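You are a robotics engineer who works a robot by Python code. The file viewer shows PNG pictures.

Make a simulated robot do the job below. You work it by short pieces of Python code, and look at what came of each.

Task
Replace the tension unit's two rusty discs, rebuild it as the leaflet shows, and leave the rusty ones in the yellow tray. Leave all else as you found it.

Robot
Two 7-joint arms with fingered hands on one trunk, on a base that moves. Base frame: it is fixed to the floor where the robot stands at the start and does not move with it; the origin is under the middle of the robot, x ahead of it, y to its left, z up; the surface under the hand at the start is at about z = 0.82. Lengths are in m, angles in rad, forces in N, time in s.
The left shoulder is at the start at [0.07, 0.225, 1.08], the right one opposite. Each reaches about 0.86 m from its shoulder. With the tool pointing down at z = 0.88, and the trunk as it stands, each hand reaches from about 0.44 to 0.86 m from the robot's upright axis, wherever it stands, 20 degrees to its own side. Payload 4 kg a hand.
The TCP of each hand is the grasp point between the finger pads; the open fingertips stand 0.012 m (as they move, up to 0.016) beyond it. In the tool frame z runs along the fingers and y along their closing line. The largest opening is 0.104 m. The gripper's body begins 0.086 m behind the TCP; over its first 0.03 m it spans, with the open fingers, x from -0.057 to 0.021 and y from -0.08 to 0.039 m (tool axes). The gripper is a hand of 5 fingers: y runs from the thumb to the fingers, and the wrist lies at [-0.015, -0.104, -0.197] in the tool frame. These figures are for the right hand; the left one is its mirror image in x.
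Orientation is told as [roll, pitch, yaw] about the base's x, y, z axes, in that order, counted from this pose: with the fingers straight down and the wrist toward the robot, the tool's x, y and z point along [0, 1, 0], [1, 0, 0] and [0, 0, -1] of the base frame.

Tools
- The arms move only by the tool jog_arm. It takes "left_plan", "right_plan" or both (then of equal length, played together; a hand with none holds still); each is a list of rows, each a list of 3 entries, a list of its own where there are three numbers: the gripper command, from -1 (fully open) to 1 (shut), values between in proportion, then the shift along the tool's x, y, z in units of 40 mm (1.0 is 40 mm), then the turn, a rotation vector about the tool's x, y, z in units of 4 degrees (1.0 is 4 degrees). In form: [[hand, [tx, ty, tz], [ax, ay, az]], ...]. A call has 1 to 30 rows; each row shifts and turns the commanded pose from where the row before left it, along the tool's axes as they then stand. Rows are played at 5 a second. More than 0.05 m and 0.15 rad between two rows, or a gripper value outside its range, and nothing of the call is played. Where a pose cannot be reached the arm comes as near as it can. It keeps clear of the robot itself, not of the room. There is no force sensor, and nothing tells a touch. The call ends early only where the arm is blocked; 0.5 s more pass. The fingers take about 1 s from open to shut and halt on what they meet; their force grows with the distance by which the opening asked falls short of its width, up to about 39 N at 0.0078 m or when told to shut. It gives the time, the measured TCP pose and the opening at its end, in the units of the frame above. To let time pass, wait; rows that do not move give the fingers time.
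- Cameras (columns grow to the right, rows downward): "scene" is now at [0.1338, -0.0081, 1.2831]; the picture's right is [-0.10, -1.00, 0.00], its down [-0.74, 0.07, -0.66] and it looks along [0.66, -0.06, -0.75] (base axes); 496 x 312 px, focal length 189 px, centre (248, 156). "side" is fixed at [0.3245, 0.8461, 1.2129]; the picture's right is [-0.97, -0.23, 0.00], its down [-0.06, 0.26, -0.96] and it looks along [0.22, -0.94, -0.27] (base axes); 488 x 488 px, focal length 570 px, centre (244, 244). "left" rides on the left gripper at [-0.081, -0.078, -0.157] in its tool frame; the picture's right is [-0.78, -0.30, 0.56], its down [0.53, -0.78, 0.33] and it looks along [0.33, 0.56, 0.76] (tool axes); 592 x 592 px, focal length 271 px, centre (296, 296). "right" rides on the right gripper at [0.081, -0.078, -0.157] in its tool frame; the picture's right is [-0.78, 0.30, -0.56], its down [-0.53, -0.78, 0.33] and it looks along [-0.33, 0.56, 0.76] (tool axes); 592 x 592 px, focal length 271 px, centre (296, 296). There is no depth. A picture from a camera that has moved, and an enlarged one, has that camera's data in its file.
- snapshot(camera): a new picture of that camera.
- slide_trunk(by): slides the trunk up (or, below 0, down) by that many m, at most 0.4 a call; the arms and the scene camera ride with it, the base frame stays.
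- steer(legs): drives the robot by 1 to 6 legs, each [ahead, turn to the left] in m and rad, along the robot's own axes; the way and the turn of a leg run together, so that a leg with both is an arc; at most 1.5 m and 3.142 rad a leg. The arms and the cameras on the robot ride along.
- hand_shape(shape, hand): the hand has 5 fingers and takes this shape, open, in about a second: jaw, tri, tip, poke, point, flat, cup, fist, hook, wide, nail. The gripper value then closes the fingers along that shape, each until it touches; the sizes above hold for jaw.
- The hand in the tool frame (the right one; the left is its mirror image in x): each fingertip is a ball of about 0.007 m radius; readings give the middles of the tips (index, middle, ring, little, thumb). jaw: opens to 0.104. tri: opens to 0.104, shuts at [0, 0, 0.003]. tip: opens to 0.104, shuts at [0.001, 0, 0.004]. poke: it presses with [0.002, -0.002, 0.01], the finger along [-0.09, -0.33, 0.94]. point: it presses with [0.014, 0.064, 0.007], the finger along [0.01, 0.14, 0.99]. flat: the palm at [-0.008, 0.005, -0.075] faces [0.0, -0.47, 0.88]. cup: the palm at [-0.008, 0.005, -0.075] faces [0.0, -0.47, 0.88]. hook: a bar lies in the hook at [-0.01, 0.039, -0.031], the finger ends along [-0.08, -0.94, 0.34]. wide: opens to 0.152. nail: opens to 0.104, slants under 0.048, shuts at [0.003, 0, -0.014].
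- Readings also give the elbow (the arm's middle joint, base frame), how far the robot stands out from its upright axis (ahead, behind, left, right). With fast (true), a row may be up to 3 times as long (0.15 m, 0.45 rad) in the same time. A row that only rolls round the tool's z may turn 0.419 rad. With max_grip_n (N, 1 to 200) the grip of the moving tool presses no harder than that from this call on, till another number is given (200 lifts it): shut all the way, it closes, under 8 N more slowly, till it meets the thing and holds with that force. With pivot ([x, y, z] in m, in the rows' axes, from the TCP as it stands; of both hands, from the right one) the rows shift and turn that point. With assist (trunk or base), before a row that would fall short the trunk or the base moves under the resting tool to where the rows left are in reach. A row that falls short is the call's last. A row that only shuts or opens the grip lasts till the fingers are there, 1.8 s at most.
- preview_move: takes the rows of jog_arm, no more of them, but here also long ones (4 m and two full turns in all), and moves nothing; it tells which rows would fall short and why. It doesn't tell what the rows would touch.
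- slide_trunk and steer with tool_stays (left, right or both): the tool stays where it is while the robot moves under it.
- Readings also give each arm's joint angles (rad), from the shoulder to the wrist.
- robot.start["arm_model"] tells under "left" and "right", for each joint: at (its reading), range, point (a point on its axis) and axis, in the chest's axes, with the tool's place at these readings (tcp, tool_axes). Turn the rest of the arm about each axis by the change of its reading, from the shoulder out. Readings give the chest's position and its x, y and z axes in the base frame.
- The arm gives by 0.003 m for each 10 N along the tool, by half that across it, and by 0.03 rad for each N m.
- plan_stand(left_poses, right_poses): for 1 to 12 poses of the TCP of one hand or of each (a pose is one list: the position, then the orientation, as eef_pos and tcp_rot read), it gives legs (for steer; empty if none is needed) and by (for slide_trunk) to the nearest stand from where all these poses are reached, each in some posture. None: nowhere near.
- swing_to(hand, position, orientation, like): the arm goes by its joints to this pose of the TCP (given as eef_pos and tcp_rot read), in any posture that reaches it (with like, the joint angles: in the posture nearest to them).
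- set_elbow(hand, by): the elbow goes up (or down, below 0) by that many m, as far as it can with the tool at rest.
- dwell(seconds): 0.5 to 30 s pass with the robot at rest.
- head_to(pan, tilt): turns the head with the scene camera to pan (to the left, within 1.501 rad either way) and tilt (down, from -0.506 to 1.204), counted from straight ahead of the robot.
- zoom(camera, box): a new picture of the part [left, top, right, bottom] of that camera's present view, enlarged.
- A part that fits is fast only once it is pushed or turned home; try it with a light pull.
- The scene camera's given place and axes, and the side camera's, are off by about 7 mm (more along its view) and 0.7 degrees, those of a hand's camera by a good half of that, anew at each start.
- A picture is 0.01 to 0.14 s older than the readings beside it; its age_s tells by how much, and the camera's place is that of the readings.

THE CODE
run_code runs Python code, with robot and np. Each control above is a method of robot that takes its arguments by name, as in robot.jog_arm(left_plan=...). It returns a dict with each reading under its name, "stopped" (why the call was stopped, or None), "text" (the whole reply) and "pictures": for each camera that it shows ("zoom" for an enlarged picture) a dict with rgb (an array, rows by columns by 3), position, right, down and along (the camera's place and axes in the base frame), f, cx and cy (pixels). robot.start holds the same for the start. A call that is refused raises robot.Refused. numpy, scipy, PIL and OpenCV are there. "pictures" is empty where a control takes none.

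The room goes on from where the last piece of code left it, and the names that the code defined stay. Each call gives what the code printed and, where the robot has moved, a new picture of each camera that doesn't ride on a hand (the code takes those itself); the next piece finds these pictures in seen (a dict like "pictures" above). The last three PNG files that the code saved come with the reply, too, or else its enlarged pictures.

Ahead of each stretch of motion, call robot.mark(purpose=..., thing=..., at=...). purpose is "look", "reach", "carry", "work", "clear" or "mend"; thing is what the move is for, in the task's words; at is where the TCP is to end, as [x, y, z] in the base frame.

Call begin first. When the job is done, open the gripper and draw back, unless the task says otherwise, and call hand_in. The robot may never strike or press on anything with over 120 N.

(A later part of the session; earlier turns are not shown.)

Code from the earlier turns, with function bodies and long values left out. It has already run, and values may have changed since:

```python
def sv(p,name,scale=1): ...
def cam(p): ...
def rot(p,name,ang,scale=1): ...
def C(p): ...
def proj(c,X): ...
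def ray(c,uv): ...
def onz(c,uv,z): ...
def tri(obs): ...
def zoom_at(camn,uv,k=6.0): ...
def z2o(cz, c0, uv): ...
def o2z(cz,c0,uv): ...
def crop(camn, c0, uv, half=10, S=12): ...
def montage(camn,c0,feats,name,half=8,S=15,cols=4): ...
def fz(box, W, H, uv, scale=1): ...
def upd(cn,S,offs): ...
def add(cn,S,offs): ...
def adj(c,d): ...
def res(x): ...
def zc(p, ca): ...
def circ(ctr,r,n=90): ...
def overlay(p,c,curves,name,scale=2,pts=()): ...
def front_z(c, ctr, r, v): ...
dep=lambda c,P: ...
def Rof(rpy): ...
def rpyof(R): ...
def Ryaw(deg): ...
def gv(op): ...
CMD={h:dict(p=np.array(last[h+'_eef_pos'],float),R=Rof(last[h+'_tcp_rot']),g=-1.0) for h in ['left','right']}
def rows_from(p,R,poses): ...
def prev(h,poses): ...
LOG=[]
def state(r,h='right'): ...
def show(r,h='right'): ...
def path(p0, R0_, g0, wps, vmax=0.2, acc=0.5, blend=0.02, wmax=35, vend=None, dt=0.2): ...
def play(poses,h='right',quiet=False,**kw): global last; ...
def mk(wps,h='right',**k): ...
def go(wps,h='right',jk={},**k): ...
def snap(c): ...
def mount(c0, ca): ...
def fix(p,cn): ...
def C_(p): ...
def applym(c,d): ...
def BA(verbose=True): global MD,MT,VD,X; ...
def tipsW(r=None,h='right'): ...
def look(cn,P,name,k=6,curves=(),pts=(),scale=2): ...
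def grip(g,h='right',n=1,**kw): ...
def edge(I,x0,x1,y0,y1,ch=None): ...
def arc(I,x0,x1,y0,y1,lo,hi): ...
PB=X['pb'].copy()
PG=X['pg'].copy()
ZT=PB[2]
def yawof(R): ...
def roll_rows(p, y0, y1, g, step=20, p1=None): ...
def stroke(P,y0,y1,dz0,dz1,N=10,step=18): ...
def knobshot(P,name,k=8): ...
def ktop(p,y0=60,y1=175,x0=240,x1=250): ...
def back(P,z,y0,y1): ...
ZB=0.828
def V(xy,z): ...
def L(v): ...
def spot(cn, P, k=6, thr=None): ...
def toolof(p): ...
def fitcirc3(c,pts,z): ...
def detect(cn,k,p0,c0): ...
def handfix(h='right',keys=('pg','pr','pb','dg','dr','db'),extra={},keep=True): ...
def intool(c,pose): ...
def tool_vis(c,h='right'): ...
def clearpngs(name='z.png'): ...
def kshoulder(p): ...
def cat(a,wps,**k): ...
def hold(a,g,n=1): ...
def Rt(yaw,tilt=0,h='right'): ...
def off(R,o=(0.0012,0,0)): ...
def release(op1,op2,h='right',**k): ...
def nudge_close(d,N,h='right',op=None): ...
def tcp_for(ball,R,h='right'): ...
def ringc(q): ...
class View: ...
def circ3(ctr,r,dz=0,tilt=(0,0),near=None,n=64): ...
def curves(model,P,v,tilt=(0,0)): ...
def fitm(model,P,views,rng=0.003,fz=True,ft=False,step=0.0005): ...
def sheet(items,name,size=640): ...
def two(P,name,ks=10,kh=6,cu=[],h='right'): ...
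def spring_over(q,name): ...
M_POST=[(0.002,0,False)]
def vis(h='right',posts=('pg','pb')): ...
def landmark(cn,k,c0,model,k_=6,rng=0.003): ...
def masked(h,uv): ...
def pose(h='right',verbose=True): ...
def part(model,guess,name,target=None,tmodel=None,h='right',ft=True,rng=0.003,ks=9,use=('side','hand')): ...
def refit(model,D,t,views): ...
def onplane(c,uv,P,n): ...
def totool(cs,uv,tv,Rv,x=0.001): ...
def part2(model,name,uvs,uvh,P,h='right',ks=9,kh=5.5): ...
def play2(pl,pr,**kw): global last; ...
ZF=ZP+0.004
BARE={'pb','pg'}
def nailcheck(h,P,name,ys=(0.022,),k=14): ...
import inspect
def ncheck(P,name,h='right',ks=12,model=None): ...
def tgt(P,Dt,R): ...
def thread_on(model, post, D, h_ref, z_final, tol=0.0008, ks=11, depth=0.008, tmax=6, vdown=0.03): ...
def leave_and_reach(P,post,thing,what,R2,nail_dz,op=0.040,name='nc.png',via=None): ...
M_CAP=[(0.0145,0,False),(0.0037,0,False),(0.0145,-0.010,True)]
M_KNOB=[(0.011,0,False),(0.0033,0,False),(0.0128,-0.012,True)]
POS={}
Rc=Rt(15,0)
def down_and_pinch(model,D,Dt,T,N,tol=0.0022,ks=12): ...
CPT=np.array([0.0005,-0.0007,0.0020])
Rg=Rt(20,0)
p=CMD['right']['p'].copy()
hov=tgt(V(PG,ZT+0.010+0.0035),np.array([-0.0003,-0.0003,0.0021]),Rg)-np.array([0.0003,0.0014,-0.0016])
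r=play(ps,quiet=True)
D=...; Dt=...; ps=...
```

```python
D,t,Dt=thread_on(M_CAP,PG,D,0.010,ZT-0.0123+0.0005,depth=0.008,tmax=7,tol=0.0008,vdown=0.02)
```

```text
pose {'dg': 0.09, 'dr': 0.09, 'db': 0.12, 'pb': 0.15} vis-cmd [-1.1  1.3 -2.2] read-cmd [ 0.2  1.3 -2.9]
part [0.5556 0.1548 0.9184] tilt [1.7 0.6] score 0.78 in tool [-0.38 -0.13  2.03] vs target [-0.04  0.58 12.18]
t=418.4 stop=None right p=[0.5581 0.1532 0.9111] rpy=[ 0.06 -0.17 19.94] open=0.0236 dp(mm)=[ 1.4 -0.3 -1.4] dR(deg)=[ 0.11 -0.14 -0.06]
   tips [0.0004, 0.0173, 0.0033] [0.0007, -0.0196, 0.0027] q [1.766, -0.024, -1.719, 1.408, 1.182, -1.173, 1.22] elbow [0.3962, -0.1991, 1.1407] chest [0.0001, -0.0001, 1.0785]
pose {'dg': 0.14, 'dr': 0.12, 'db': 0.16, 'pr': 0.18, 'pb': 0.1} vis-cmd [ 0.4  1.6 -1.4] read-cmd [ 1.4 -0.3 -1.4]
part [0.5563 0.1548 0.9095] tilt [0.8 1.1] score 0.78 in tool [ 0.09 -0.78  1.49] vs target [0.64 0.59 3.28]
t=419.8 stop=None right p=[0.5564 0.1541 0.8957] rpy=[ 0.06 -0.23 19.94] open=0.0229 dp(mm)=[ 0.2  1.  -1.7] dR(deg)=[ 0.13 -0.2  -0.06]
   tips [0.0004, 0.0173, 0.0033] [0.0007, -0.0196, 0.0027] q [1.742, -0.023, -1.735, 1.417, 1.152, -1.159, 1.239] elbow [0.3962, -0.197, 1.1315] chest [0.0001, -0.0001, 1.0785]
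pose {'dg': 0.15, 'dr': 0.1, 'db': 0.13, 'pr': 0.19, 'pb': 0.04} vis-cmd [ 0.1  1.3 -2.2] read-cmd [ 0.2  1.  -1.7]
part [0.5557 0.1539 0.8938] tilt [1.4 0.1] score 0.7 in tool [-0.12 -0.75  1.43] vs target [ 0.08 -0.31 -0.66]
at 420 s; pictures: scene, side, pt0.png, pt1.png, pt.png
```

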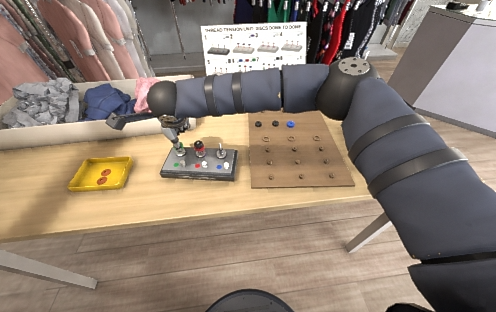

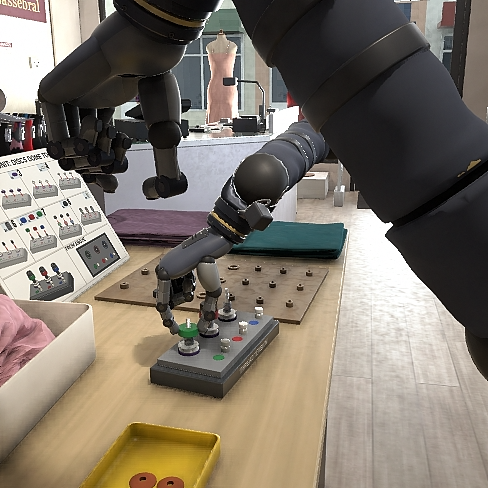

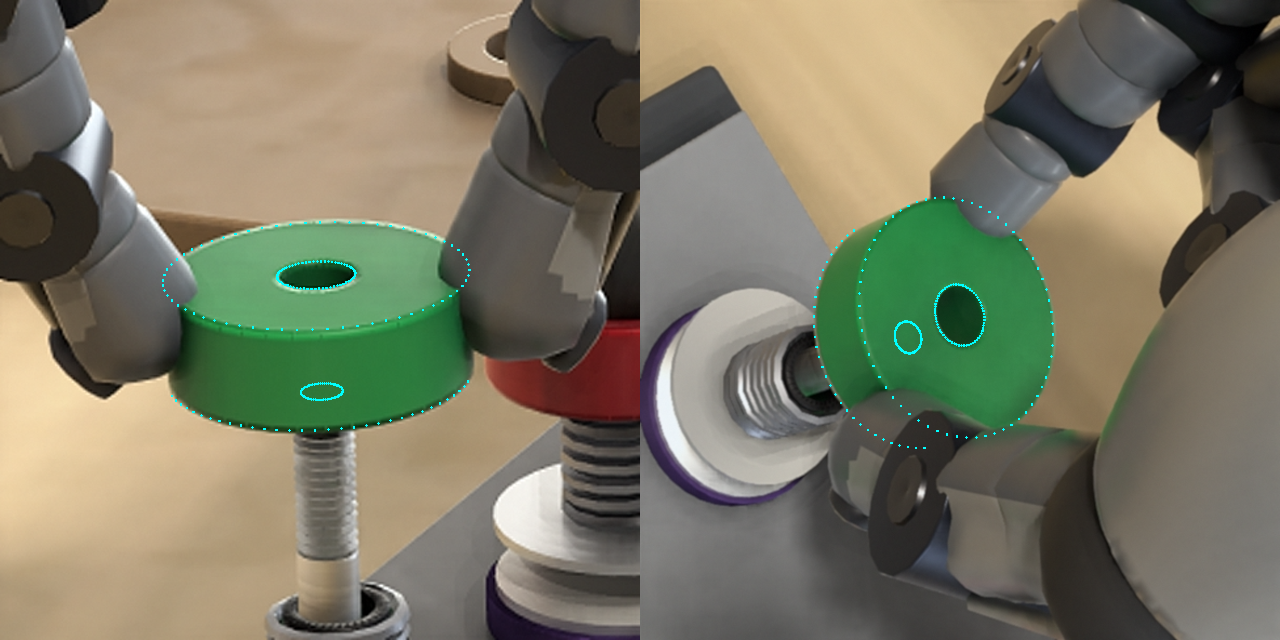

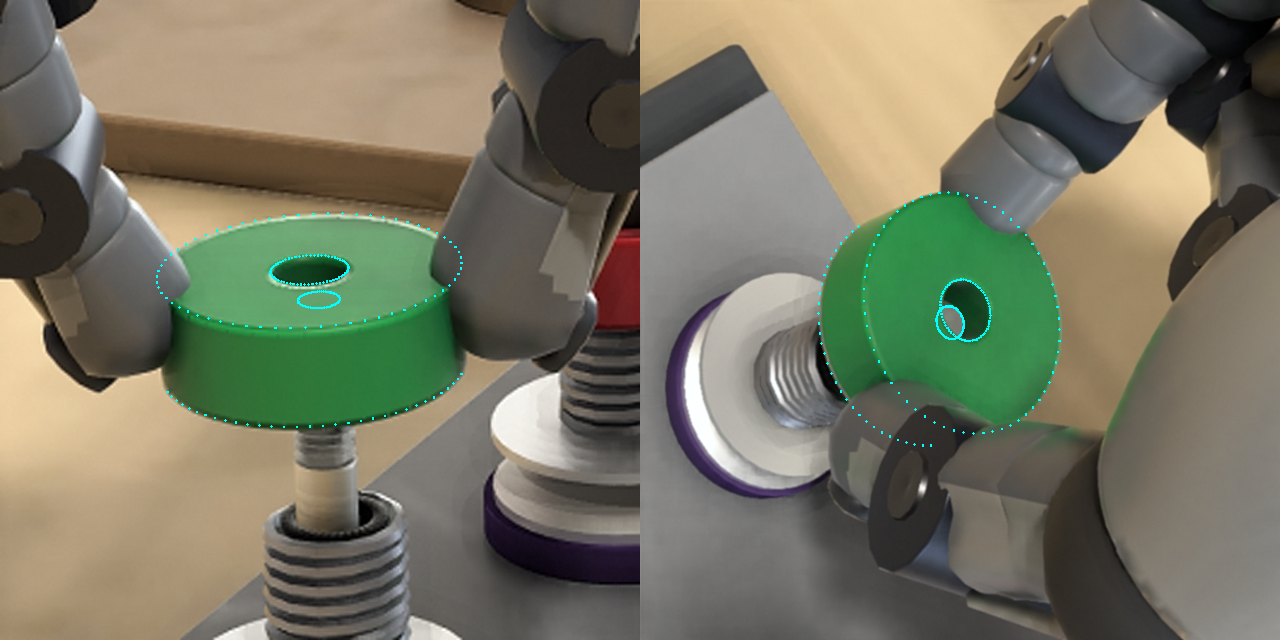

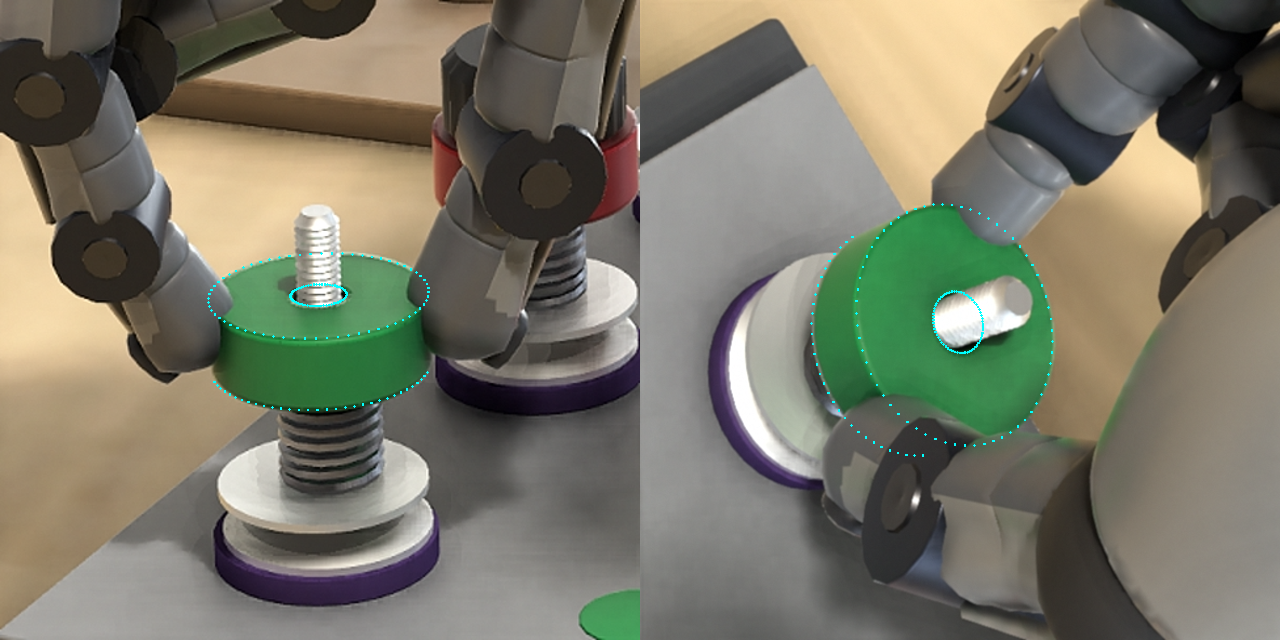

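```python
robot.mark(purpose="clear", thing="green cap on the green post", at=[0.556,0.153,0.925])
release(0.030,0.040)
p=CMD['right']['p'].copy()
play(mk([(V(p,0.922),Rg,gv(0.042))],vmax=0.08),quiet=True)
vs=View('side',V(PG,ZF+0.025),8); overlay(vs.p,vs.c,[],'nc.png',scale=1.4)
tp=tcp_for(V(POS['capB'],ZB+0.0086),Rc)
robot.mark(purpose="reach", thing="blue cap", at=[float(x) for x in tp])
err=np.array([0.001,0.0,-0.0015])
ps=mk([(V(p+[0.008,-0.014,0],0.935),Rg,gv(0.042)),(np.array([0.615,-0.02,0.932]),Rc,gv(0.043)),(tp-err+[-0.008,0.02,0.055],Rc,gv(0.043)),(tp-err+[0,0,0.014],Rc,gv(0.043))],vmax=0.2,acc=0.35)
play(ps)
BARE.update({'pb','pg'})
D,t,Dt=part(M_CAP,POS['capB'],'pt1.png',POS['capB'],h='right',rng=0.003,ks=12,ft=False)
if np.linalg.norm((D-POS['capB']))<0.003:
    D,t,Dt=down_and_pinch(M_CAP,D,Dt,np.array([0.0003,-0.0005,0.0024]),7)
```

```text
t=425.9 stop=None right p=[ 0.682  -0.2346  0.8543] rpy=[-0.06  0.17 14.84] open=0.0417 dp(mm)=[-4.3  0.2 -1.5] dR(deg)=[-0.1   0.15 -0.16]
   tips [0.0004, 0.0273, 0.004] [0.0011, -0.029, 0.0039] q [1.627, 0.756, -1.751, 1.377, 1.356, -0.846, 0.478] elbow [0.3222, -0.4378, 1.0902] chest [-0.0002, -0.0009, 1.0791]
pose {'r2': 0.04, 'f0': 0.06} vis-cmd [-1.7  1.1 -1.2] read-cmd [-4.3  0.2 -1.5]
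part [ 0.6878 -0.234   0.8379] tilt [0. 0.] score 0.87 in tool [-1.07  3.03 16.68] vs target [ 0.7   0.07 -0.11]
t=426.7 stop=None right p=[ 0.6881 -0.2347  0.8395] rpy=[-0.06  0.11 14.84] open=0.0414 dp(mm)=[-2.   0.5 -2. ] dR(deg)=[-0.08  0.1  -0.16]
   tips [0.0004, 0.0273, 0.004] [0.0011, -0.029, 0.0039] q [1.599, 0.742, -1.749, 1.349, 1.347, -0.822, 0.471] elbow [0.3285, -0.4318, 1.0827] chest [-0.0002, -0.0009, 1.0791]
pose {'r2': 0.02} vis-cmd [-0.6  0.1 -0.8] read-cmd [-2.   0.5 -2. ]
part [ 0.6869 -0.2342  0.8379] tilt [0. 0.] score 0.9 in tool [ 1.51 -2.34  2.74] vs target [-0.93 -0.25  0.06]
left to go [-2.09  0.69 -0.34]
at 427 s; pictures: scene, side, nc.png, pt1.png, pt0.png
```

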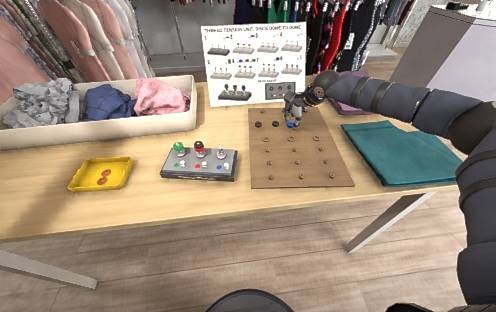

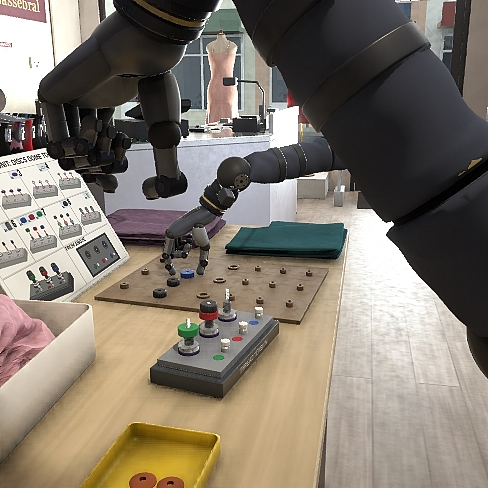

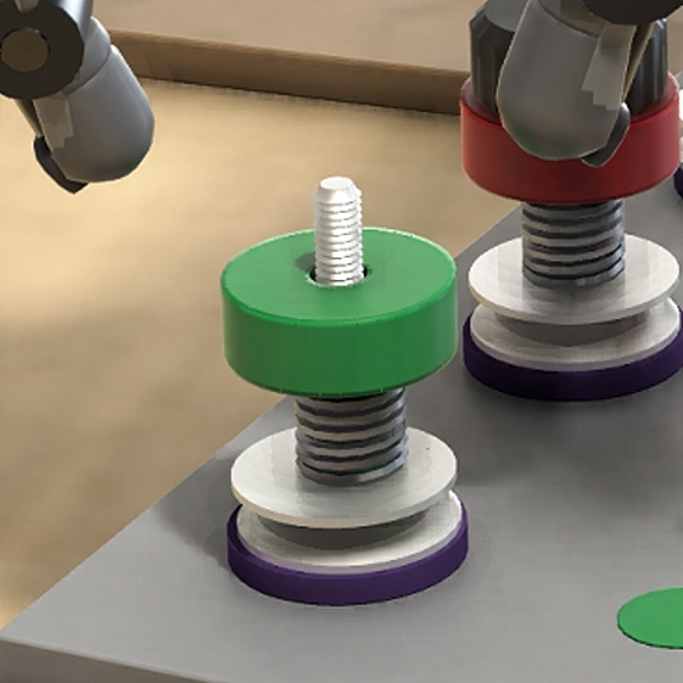

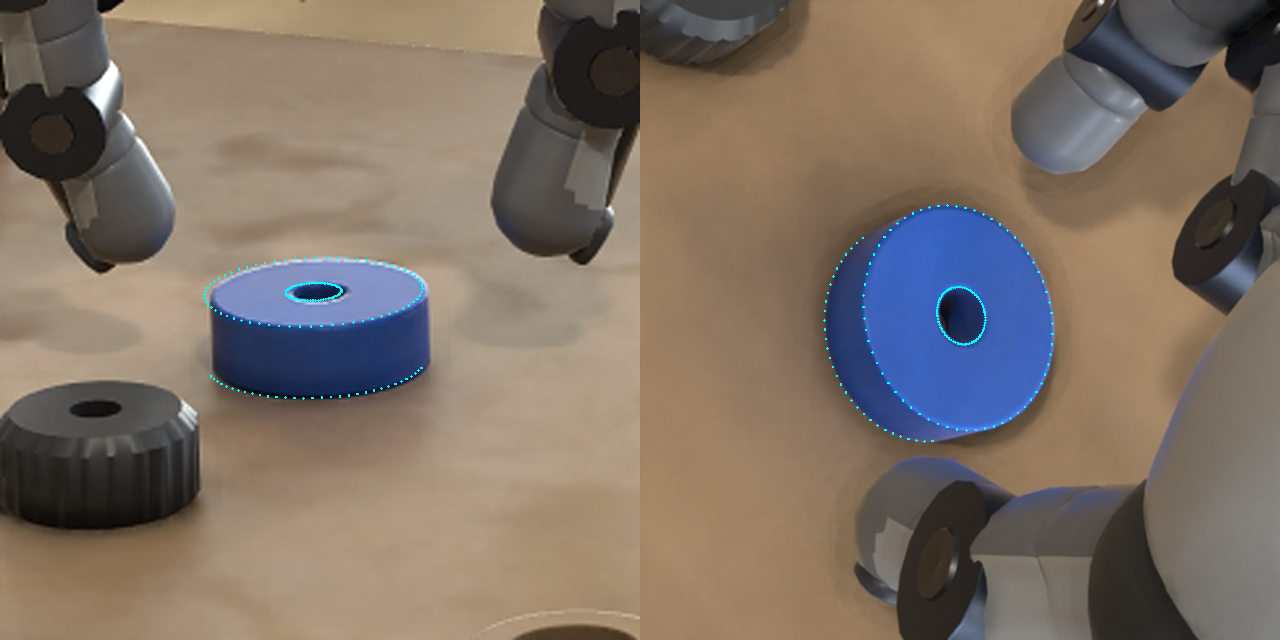

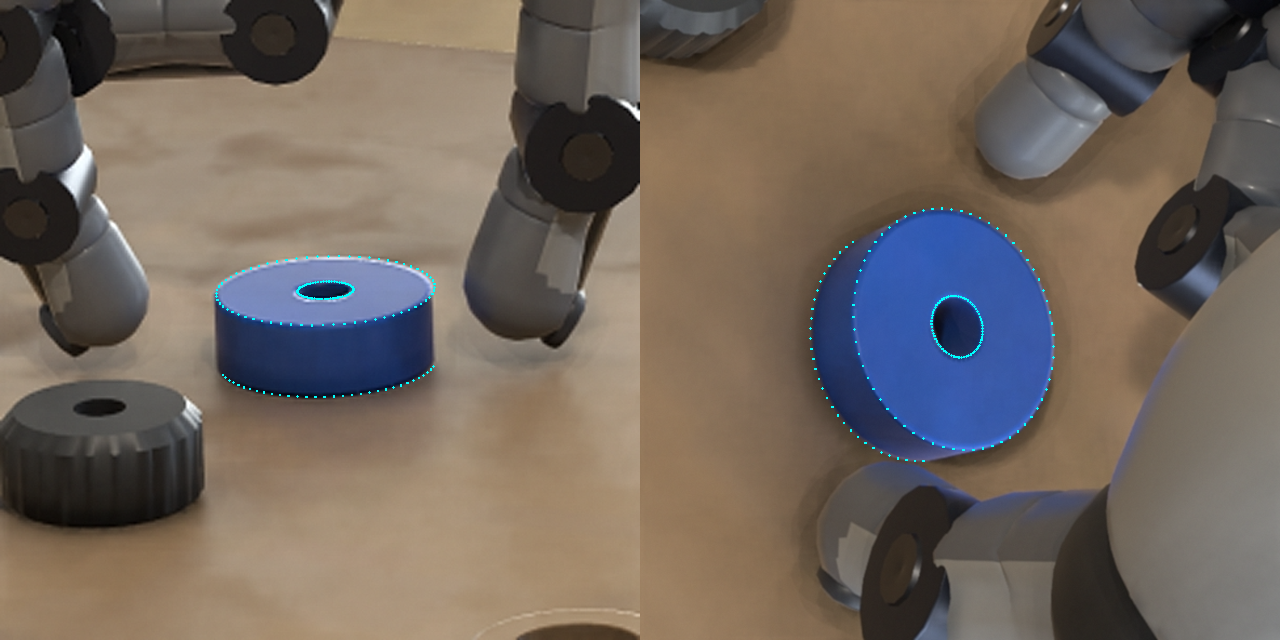

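```python
nudge_close([-0.0018,0.0005,-0.0007],7,'right')
D,t,Dt=part(M_CAP,D,'pt.png',D,h='right',rng=0.0018,ks=12,ft=True)
```

```text
t=428.5 stop=None right p=[ 0.6865 -0.2345  0.8405] rpy=[ 0.11 -0.11 14.73] open=0.026 dp(mm)=[-1.8  0.2 -0.3] dR(deg)=[ 0.14 -0.08 -0.27]
   tips [0.0002, 0.0193, 0.005] [-0.0003, -0.0159, 0.0021] q [1.599, 0.745, -1.751, 1.356, 1.34, -0.82, 0.48] elbow [0.3252, -0.4331, 1.0813] chest [-0.0002, -0.0007, 1.0791]
pose {'r2': 0.01} vis-cmd [ 0.   0.4 -1.7] read-cmd [-1.8  0.2 -0.3]
part [ 0.6899 -0.2334  0.8385] tilt [-0.1  1.5] score 0.8 in tool [0.51 1.85 0.63] vs target [3.07 0.86 0.55]
at 428 s; pictures: scene, side, pt.png
```

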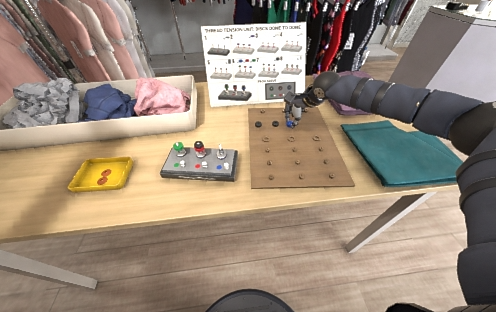

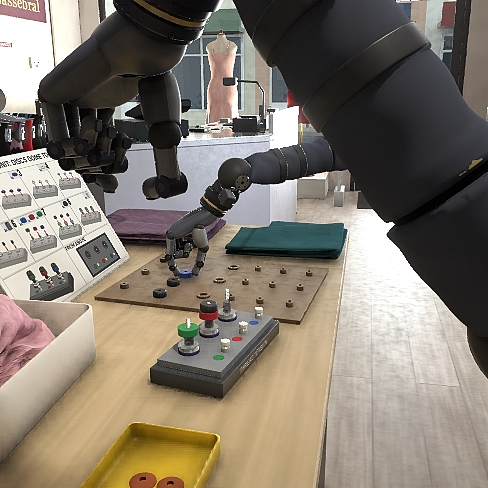

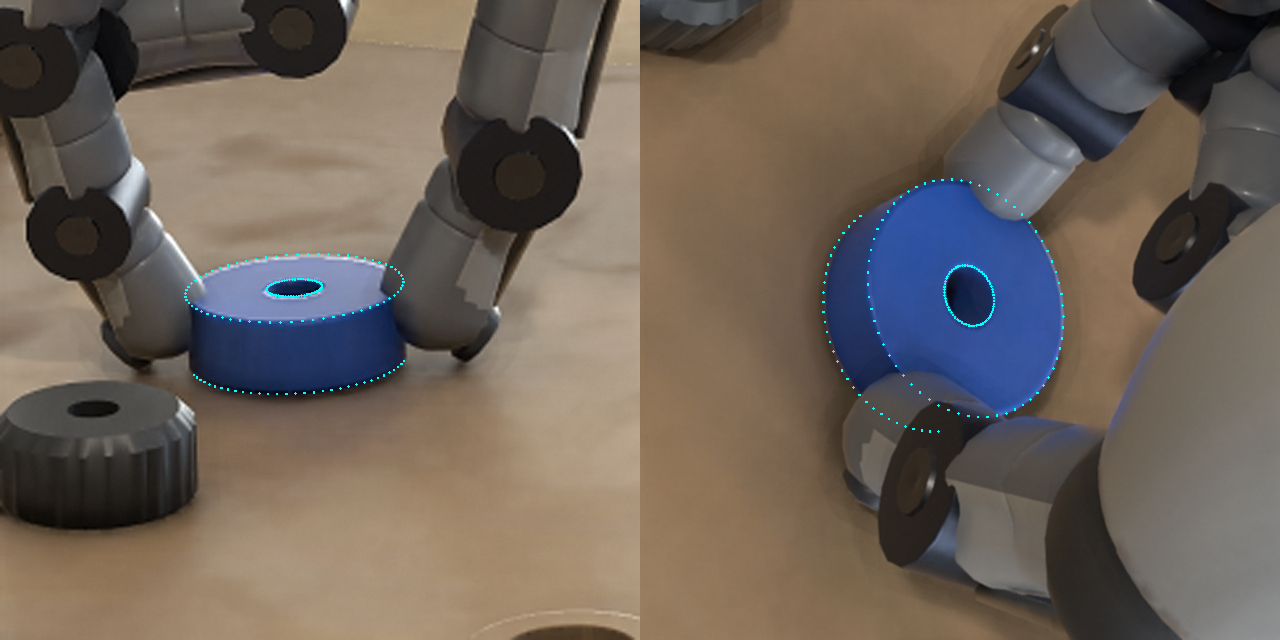

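```python
robot.mark(purpose="carry", thing="blue cap onto the blue post", at=[0.533,0.027,0.897])
p=CMD['right']['p'].copy()
r=play(mk([(p+[0.0,0.0,0.008],Rc,1.0)],vmax=0.03),quiet=True); print(r['right_opening'],r['right_fingertips'][0],r['right_fingertips'][4])
yc=0.5*(r['right_fingertips'][0][1]+r['right_fingertips'][4][1])+0.0007
hov=tgt(V(PB,ZT+0.010+0.0038),np.array([0.0004,yc,0.0012]),Rc)-np.array([0.0005,0.0011,-0.0018])
if r['right_opening']>0.018:
    ps=mk([(p+[0.0,0.0,0.04],Rc,1.0),(np.array([0.60,-0.085,0.93]),Rc,1.0),(V(hov[:2]+[0.005,-0.008],0.94),Rc,1.0),(hov+[0,0,0.008],Rc,1.0),(hov,Rc,1.0)],vmax=0.17,acc=0.3)
    play(ps)
    BARE.discard('pb'); BARE.add('pg')
    D,t,Dt=part(M_CAP,V(PB,ZT+0.0135),'pt.png',V(PB,ZT),tmodel=M_POST,h='right',rng=0.003,ks=11)
```

```text
0.0229 [0.0001, 0.0191, 0.0041] [-0.0002, -0.0177, 0.0024]
t=432.5 stop=None right p=[0.5325 0.0274 0.9184] rpy=[ 0.    0.   14.78] open=0.0228 dp(mm)=[ 1.2  1.3 -4.6] dR(deg)=[ 0.    0.   -0.22]
   tips [0.0001, 0.0191, 0.0041] [-0.0009, -0.0178, 0.0034] q [1.812, 0.342, -1.724, 1.824, 1.143, -1.248, 1.339] elbow [0.3776, -0.3177, 1.1522] chest [0.0006, -0.0008, 1.0785]
pose {'dg': 0.08, 'dr': 0.13, 'db': 0.11, 'pr': 0.24, 'n0': 0.04, 'm1': 0.09, 'u2': 0.07, 'r2': 0.08, 'pg': 0.08} vis-cmd [ 1.1  1.6 -3.3] read-cmd [ 1.2  1.3 -4.6]
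part [0.5334 0.0281 0.9181] tilt [0.2 1.5] score 0.79 in tool [0.14 1.1  1.68] vs target [ 0.38  0.19 11.84]
at 433 s; pictures: scene, side, pt.png
```

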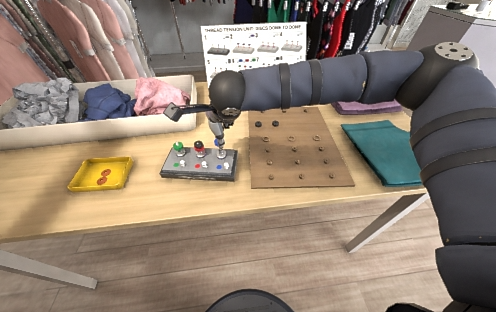

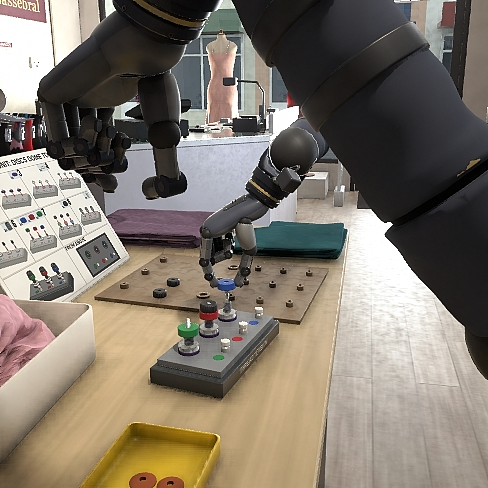

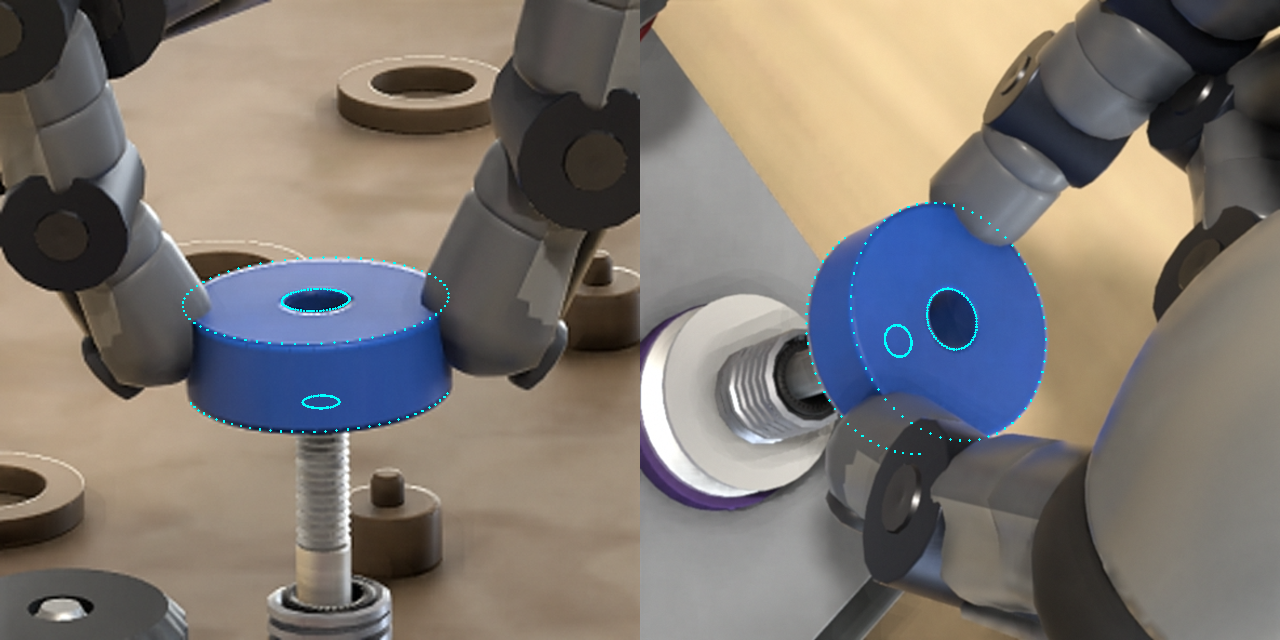

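```python
D,t,Dt=thread_on(M_CAP,PB,D,0.010,ZT-0.0123+0.0005,depth=0.008,tmax=7,tol=0.0008,vdown=0.02)
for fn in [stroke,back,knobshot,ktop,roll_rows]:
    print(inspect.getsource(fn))
for t_,h,p,R,r in LOG:
    if h=='right' and t_<165:
        print(t_,np.round(p,4),r['right_opening'],np.round(np.degrees(r['right_tcp_rot']),1),np.round((state(r)[0]-p)*1000,1),r['right_joint angles'])
```

```text
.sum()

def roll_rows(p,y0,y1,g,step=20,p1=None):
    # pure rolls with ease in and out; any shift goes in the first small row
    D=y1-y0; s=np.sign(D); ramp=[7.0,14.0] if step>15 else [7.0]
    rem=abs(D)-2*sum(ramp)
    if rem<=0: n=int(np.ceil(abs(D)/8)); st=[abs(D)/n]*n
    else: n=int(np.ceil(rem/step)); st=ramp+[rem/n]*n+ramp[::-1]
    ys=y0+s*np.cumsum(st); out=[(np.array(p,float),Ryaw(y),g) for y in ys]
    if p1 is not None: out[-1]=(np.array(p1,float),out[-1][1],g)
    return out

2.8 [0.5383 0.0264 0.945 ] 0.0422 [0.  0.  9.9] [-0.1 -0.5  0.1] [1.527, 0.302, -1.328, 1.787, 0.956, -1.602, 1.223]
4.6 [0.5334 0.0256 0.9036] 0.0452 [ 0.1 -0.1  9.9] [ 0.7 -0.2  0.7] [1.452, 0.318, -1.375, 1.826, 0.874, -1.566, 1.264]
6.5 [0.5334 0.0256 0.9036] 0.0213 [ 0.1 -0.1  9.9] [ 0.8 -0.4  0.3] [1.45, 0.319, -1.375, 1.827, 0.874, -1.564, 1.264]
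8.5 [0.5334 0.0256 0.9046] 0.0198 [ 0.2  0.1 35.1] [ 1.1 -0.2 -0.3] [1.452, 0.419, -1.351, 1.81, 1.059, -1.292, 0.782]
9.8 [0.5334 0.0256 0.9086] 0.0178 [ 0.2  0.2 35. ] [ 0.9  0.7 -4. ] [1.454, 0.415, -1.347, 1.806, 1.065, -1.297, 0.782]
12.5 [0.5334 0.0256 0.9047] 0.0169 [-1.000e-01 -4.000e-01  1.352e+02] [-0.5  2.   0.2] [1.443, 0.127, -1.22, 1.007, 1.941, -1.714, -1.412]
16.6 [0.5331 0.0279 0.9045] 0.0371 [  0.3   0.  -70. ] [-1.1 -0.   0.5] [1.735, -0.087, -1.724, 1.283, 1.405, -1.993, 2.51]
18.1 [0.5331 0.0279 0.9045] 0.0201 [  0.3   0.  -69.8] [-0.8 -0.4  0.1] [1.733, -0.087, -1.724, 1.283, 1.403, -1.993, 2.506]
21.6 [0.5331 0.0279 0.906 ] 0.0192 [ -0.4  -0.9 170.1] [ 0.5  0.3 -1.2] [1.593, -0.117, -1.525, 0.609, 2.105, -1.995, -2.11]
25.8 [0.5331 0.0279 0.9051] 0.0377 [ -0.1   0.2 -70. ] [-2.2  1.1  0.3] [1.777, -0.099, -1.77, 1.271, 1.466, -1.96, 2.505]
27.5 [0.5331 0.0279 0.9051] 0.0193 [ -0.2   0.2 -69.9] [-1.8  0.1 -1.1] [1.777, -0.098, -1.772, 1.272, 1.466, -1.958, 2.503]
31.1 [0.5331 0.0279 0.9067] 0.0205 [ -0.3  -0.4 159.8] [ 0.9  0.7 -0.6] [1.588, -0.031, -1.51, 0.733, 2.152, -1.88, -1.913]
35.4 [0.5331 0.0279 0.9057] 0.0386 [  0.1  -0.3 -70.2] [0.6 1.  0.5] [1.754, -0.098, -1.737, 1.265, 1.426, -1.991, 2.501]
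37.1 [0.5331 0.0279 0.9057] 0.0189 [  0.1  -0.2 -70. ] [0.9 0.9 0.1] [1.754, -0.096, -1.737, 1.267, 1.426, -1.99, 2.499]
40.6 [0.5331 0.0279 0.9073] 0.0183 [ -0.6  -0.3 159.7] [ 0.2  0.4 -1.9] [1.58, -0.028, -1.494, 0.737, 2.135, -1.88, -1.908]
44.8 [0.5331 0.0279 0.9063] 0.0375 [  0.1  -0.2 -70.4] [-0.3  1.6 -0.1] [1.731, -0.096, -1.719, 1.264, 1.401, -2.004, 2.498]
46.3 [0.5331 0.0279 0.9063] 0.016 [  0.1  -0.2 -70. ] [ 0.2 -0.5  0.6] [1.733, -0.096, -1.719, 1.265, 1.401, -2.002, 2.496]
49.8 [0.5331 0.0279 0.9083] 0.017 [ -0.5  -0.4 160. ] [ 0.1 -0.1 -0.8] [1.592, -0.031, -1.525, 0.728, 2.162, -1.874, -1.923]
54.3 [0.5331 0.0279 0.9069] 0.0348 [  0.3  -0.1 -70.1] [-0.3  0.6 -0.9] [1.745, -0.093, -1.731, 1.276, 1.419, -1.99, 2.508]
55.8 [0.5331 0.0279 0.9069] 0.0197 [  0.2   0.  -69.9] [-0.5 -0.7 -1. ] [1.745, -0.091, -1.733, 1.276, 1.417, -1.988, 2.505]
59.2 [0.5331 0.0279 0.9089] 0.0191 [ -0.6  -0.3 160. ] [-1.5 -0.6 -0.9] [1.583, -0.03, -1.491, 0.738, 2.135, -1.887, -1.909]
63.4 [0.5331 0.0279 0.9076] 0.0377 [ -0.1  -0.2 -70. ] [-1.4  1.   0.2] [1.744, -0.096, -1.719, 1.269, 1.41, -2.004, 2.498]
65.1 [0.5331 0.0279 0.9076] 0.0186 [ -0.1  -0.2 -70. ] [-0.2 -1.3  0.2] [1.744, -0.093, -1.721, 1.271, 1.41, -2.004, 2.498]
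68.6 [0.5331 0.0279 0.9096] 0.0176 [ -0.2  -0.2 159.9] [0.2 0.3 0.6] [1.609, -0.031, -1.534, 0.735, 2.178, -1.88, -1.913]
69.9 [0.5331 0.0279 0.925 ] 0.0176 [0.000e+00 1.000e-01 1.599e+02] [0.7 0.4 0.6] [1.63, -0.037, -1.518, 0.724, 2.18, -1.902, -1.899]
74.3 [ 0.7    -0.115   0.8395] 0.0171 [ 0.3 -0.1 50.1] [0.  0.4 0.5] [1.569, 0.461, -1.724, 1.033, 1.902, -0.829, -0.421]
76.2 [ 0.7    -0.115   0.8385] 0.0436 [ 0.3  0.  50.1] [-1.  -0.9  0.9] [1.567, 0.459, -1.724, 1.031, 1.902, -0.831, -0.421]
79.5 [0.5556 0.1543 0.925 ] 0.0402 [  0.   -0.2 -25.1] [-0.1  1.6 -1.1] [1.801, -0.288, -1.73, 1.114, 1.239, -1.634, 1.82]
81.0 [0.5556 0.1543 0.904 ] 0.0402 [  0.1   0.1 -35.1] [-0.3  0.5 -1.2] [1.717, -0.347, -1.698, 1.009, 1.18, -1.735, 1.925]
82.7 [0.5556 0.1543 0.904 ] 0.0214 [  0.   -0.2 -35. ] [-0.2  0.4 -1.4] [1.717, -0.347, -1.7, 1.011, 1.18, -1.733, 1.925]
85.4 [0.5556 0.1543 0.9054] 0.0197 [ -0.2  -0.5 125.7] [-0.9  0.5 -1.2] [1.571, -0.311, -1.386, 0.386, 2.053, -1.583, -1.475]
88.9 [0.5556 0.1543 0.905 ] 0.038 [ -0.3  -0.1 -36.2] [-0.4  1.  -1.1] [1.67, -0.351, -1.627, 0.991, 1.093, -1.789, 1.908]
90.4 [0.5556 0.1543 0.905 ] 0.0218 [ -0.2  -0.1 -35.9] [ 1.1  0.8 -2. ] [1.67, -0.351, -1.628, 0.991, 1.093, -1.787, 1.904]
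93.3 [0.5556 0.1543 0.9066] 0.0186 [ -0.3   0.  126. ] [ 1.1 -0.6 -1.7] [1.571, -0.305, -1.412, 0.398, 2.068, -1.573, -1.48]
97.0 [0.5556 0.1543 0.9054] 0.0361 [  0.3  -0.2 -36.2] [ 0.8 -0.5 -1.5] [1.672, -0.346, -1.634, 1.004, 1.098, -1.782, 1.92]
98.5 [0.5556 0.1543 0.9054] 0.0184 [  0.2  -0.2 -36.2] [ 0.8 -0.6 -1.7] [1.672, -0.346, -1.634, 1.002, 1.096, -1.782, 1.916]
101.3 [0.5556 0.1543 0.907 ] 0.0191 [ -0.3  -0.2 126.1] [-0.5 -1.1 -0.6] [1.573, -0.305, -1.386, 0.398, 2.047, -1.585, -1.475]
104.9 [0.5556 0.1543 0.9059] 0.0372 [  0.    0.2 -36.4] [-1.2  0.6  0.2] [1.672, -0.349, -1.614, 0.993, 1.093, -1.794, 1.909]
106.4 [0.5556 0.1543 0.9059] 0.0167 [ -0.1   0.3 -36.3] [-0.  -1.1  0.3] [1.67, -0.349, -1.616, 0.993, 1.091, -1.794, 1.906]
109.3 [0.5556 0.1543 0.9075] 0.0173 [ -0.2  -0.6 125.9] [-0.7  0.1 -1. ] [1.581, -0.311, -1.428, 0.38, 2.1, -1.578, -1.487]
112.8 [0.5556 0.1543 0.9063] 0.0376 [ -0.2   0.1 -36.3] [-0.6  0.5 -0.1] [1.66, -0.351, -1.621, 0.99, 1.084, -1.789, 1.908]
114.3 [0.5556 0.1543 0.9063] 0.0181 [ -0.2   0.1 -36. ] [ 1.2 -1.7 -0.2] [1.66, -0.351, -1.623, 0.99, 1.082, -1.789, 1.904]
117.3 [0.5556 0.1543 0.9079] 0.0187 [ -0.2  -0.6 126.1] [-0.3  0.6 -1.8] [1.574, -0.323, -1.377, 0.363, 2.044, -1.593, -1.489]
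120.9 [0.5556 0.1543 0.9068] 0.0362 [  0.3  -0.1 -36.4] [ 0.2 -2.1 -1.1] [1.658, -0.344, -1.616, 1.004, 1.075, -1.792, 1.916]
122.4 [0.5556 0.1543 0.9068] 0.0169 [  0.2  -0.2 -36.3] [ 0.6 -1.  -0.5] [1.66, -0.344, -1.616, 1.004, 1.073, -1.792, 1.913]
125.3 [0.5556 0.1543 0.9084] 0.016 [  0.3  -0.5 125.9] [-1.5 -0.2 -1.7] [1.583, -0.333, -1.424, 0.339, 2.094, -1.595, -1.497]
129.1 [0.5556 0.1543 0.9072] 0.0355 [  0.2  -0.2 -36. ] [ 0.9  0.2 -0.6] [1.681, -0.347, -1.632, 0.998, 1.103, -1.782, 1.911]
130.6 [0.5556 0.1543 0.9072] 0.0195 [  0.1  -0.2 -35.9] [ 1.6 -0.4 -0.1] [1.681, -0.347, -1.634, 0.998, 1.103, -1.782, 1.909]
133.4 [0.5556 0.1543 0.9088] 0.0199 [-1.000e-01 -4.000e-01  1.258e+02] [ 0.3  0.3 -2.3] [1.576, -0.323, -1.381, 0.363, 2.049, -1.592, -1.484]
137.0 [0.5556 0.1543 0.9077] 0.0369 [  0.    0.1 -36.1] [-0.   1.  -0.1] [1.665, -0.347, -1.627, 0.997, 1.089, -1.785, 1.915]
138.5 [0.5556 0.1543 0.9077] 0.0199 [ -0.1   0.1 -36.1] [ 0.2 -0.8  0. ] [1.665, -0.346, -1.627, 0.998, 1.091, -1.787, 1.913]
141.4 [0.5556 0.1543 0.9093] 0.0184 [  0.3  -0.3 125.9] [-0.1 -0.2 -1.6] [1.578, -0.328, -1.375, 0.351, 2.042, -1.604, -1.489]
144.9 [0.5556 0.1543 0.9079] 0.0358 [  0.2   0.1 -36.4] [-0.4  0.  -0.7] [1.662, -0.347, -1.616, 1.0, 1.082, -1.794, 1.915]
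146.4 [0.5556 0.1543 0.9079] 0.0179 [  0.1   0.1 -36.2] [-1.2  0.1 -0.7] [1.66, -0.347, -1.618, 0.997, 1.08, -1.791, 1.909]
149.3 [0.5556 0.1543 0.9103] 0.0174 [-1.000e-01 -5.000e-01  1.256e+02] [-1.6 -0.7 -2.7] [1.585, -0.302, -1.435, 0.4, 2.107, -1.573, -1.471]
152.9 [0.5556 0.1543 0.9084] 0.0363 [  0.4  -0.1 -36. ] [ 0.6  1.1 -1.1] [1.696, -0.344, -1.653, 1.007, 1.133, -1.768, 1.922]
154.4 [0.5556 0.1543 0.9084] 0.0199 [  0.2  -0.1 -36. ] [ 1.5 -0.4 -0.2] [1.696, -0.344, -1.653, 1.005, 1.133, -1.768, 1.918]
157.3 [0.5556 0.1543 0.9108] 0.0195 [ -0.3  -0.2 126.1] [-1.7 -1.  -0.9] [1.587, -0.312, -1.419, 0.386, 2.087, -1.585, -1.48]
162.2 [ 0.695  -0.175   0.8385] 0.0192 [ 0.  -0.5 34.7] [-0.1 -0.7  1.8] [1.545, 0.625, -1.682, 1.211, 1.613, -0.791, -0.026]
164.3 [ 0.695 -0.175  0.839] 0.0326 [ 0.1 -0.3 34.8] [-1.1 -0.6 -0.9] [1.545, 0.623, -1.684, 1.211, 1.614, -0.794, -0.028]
at 435 s; pictures: scene, side, pt1.png, pt.png
```

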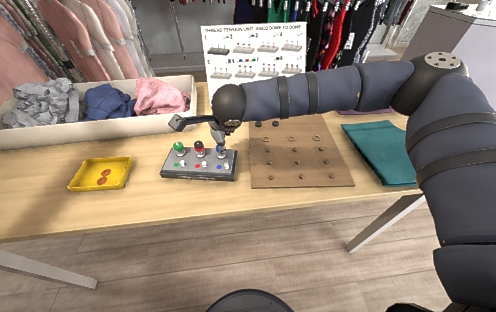

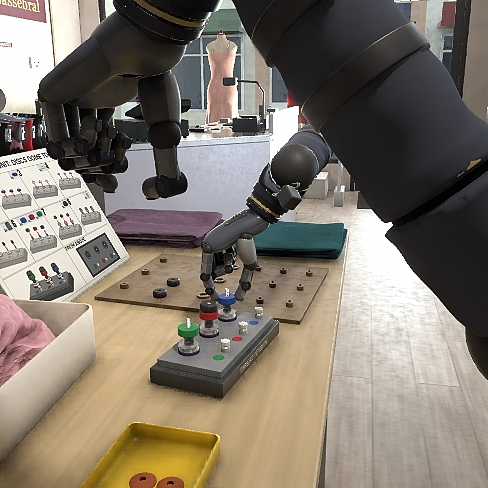

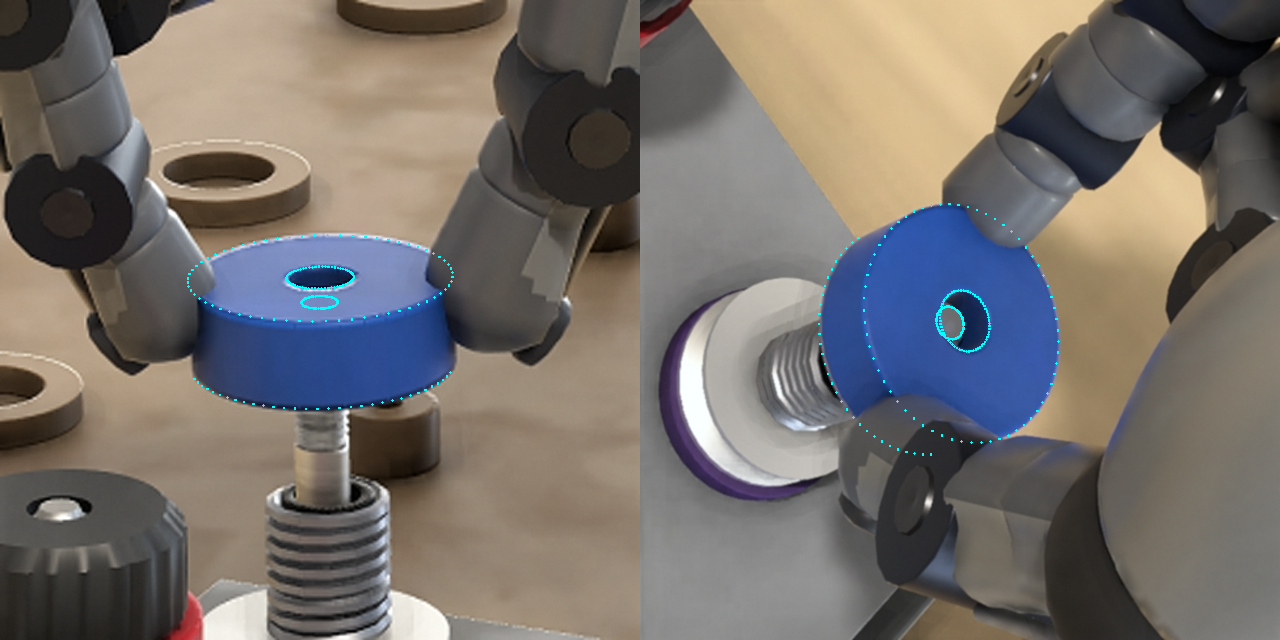

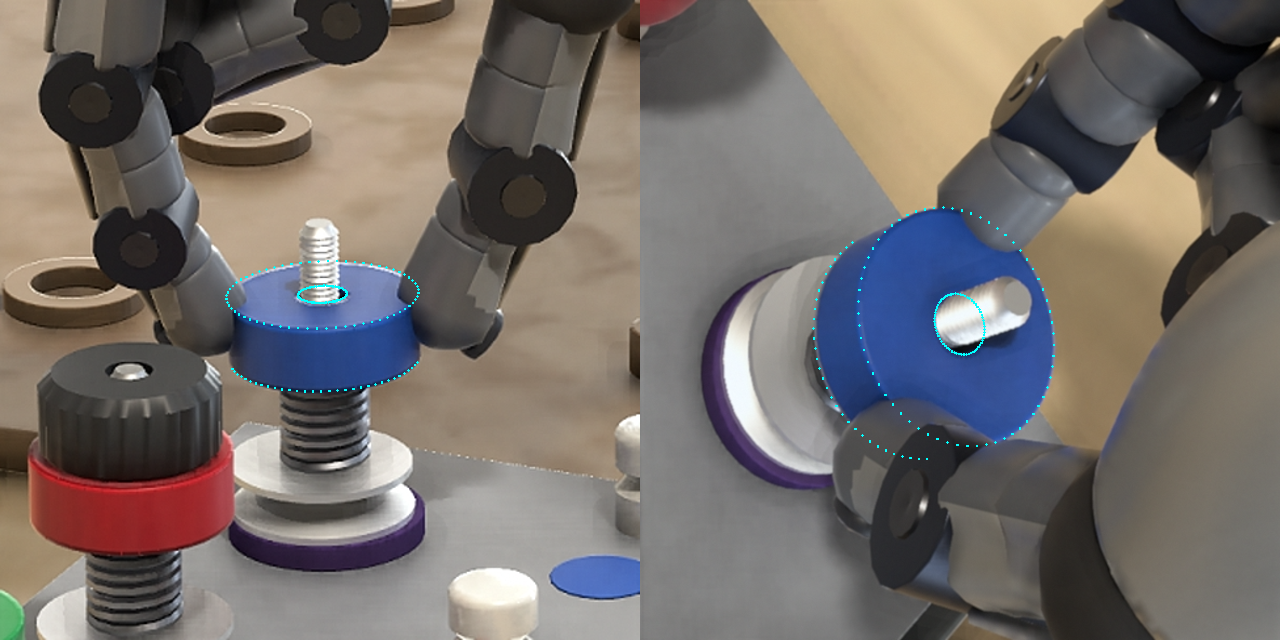

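```python
robot.mark(purpose="clear", thing="blue cap on the blue post", at=[0.532,0.026,0.925])
release(0.030,0.040)
p=CMD['right']['p'].copy()
play(mk([(V(p,0.922),Rc,gv(0.040))],vmax=0.08),quiet=True)
vs=View('side',V(PB,ZF+0.025),8); overlay(vs.p,vs.c,[],'nc.png',scale=1.4)
Rk=Rt(30,0)
tp=tcp_for(V(POS['knobG'],ZB+0.0086),Rk)
robot.mark(purpose="reach", thing="knob for the green post", at=[float(x) for x in tp])
err=np.array([0.0,0.0004,-0.0014])
ps=mk([(V(p+[0.01,-0.012,0],0.928),Rc,gv(0.040)),(tp-err+[-0.014,0.018,0.055],Rk,gv(0.039)),(tp-err+[0,0,0.016],Rk,gv(0.039))],vmax=0.18,acc=0.3)
play(ps)
BARE.update({'pb','pg'})
D,t,Dt=part(M_KNOB,POS['knobG'],'pt1.png',POS['knobG'],h='right',rng=0.003,ks=12,ft=False)
```

```text
t=440.5 stop=None right p=[ 0.6978 -0.1789  0.8548] rpy=[ 0.06 -0.29 29.91] open=0.0391 dp(mm)=[-0.9 -0.6 -2.9] dR(deg)=[ 0.19 -0.22 -0.09]
   tips [-0.0003, 0.0277, 0.0035] [-0.0001, -0.0268, 0.0033] q [1.583, 0.63, -1.676, 1.237, 1.546, -0.836, 0.113] elbow [0.3524, -0.4036, 1.0789] chest [-0.0002, -0.0005, 1.0765]
pose {} vis-cmd [-0.6 -0.1 -1.6] read-cmd [-0.9 -0.6 -2.9]
part [ 0.6987 -0.1788  0.8396] tilt [0. 0.] score 0.84 in tool [-0.71  0.32 16.57] vs target [ 0.46 -1.59 -0.45]
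at 440 s; pictures: scene, side, nc.png, pt1.png
```

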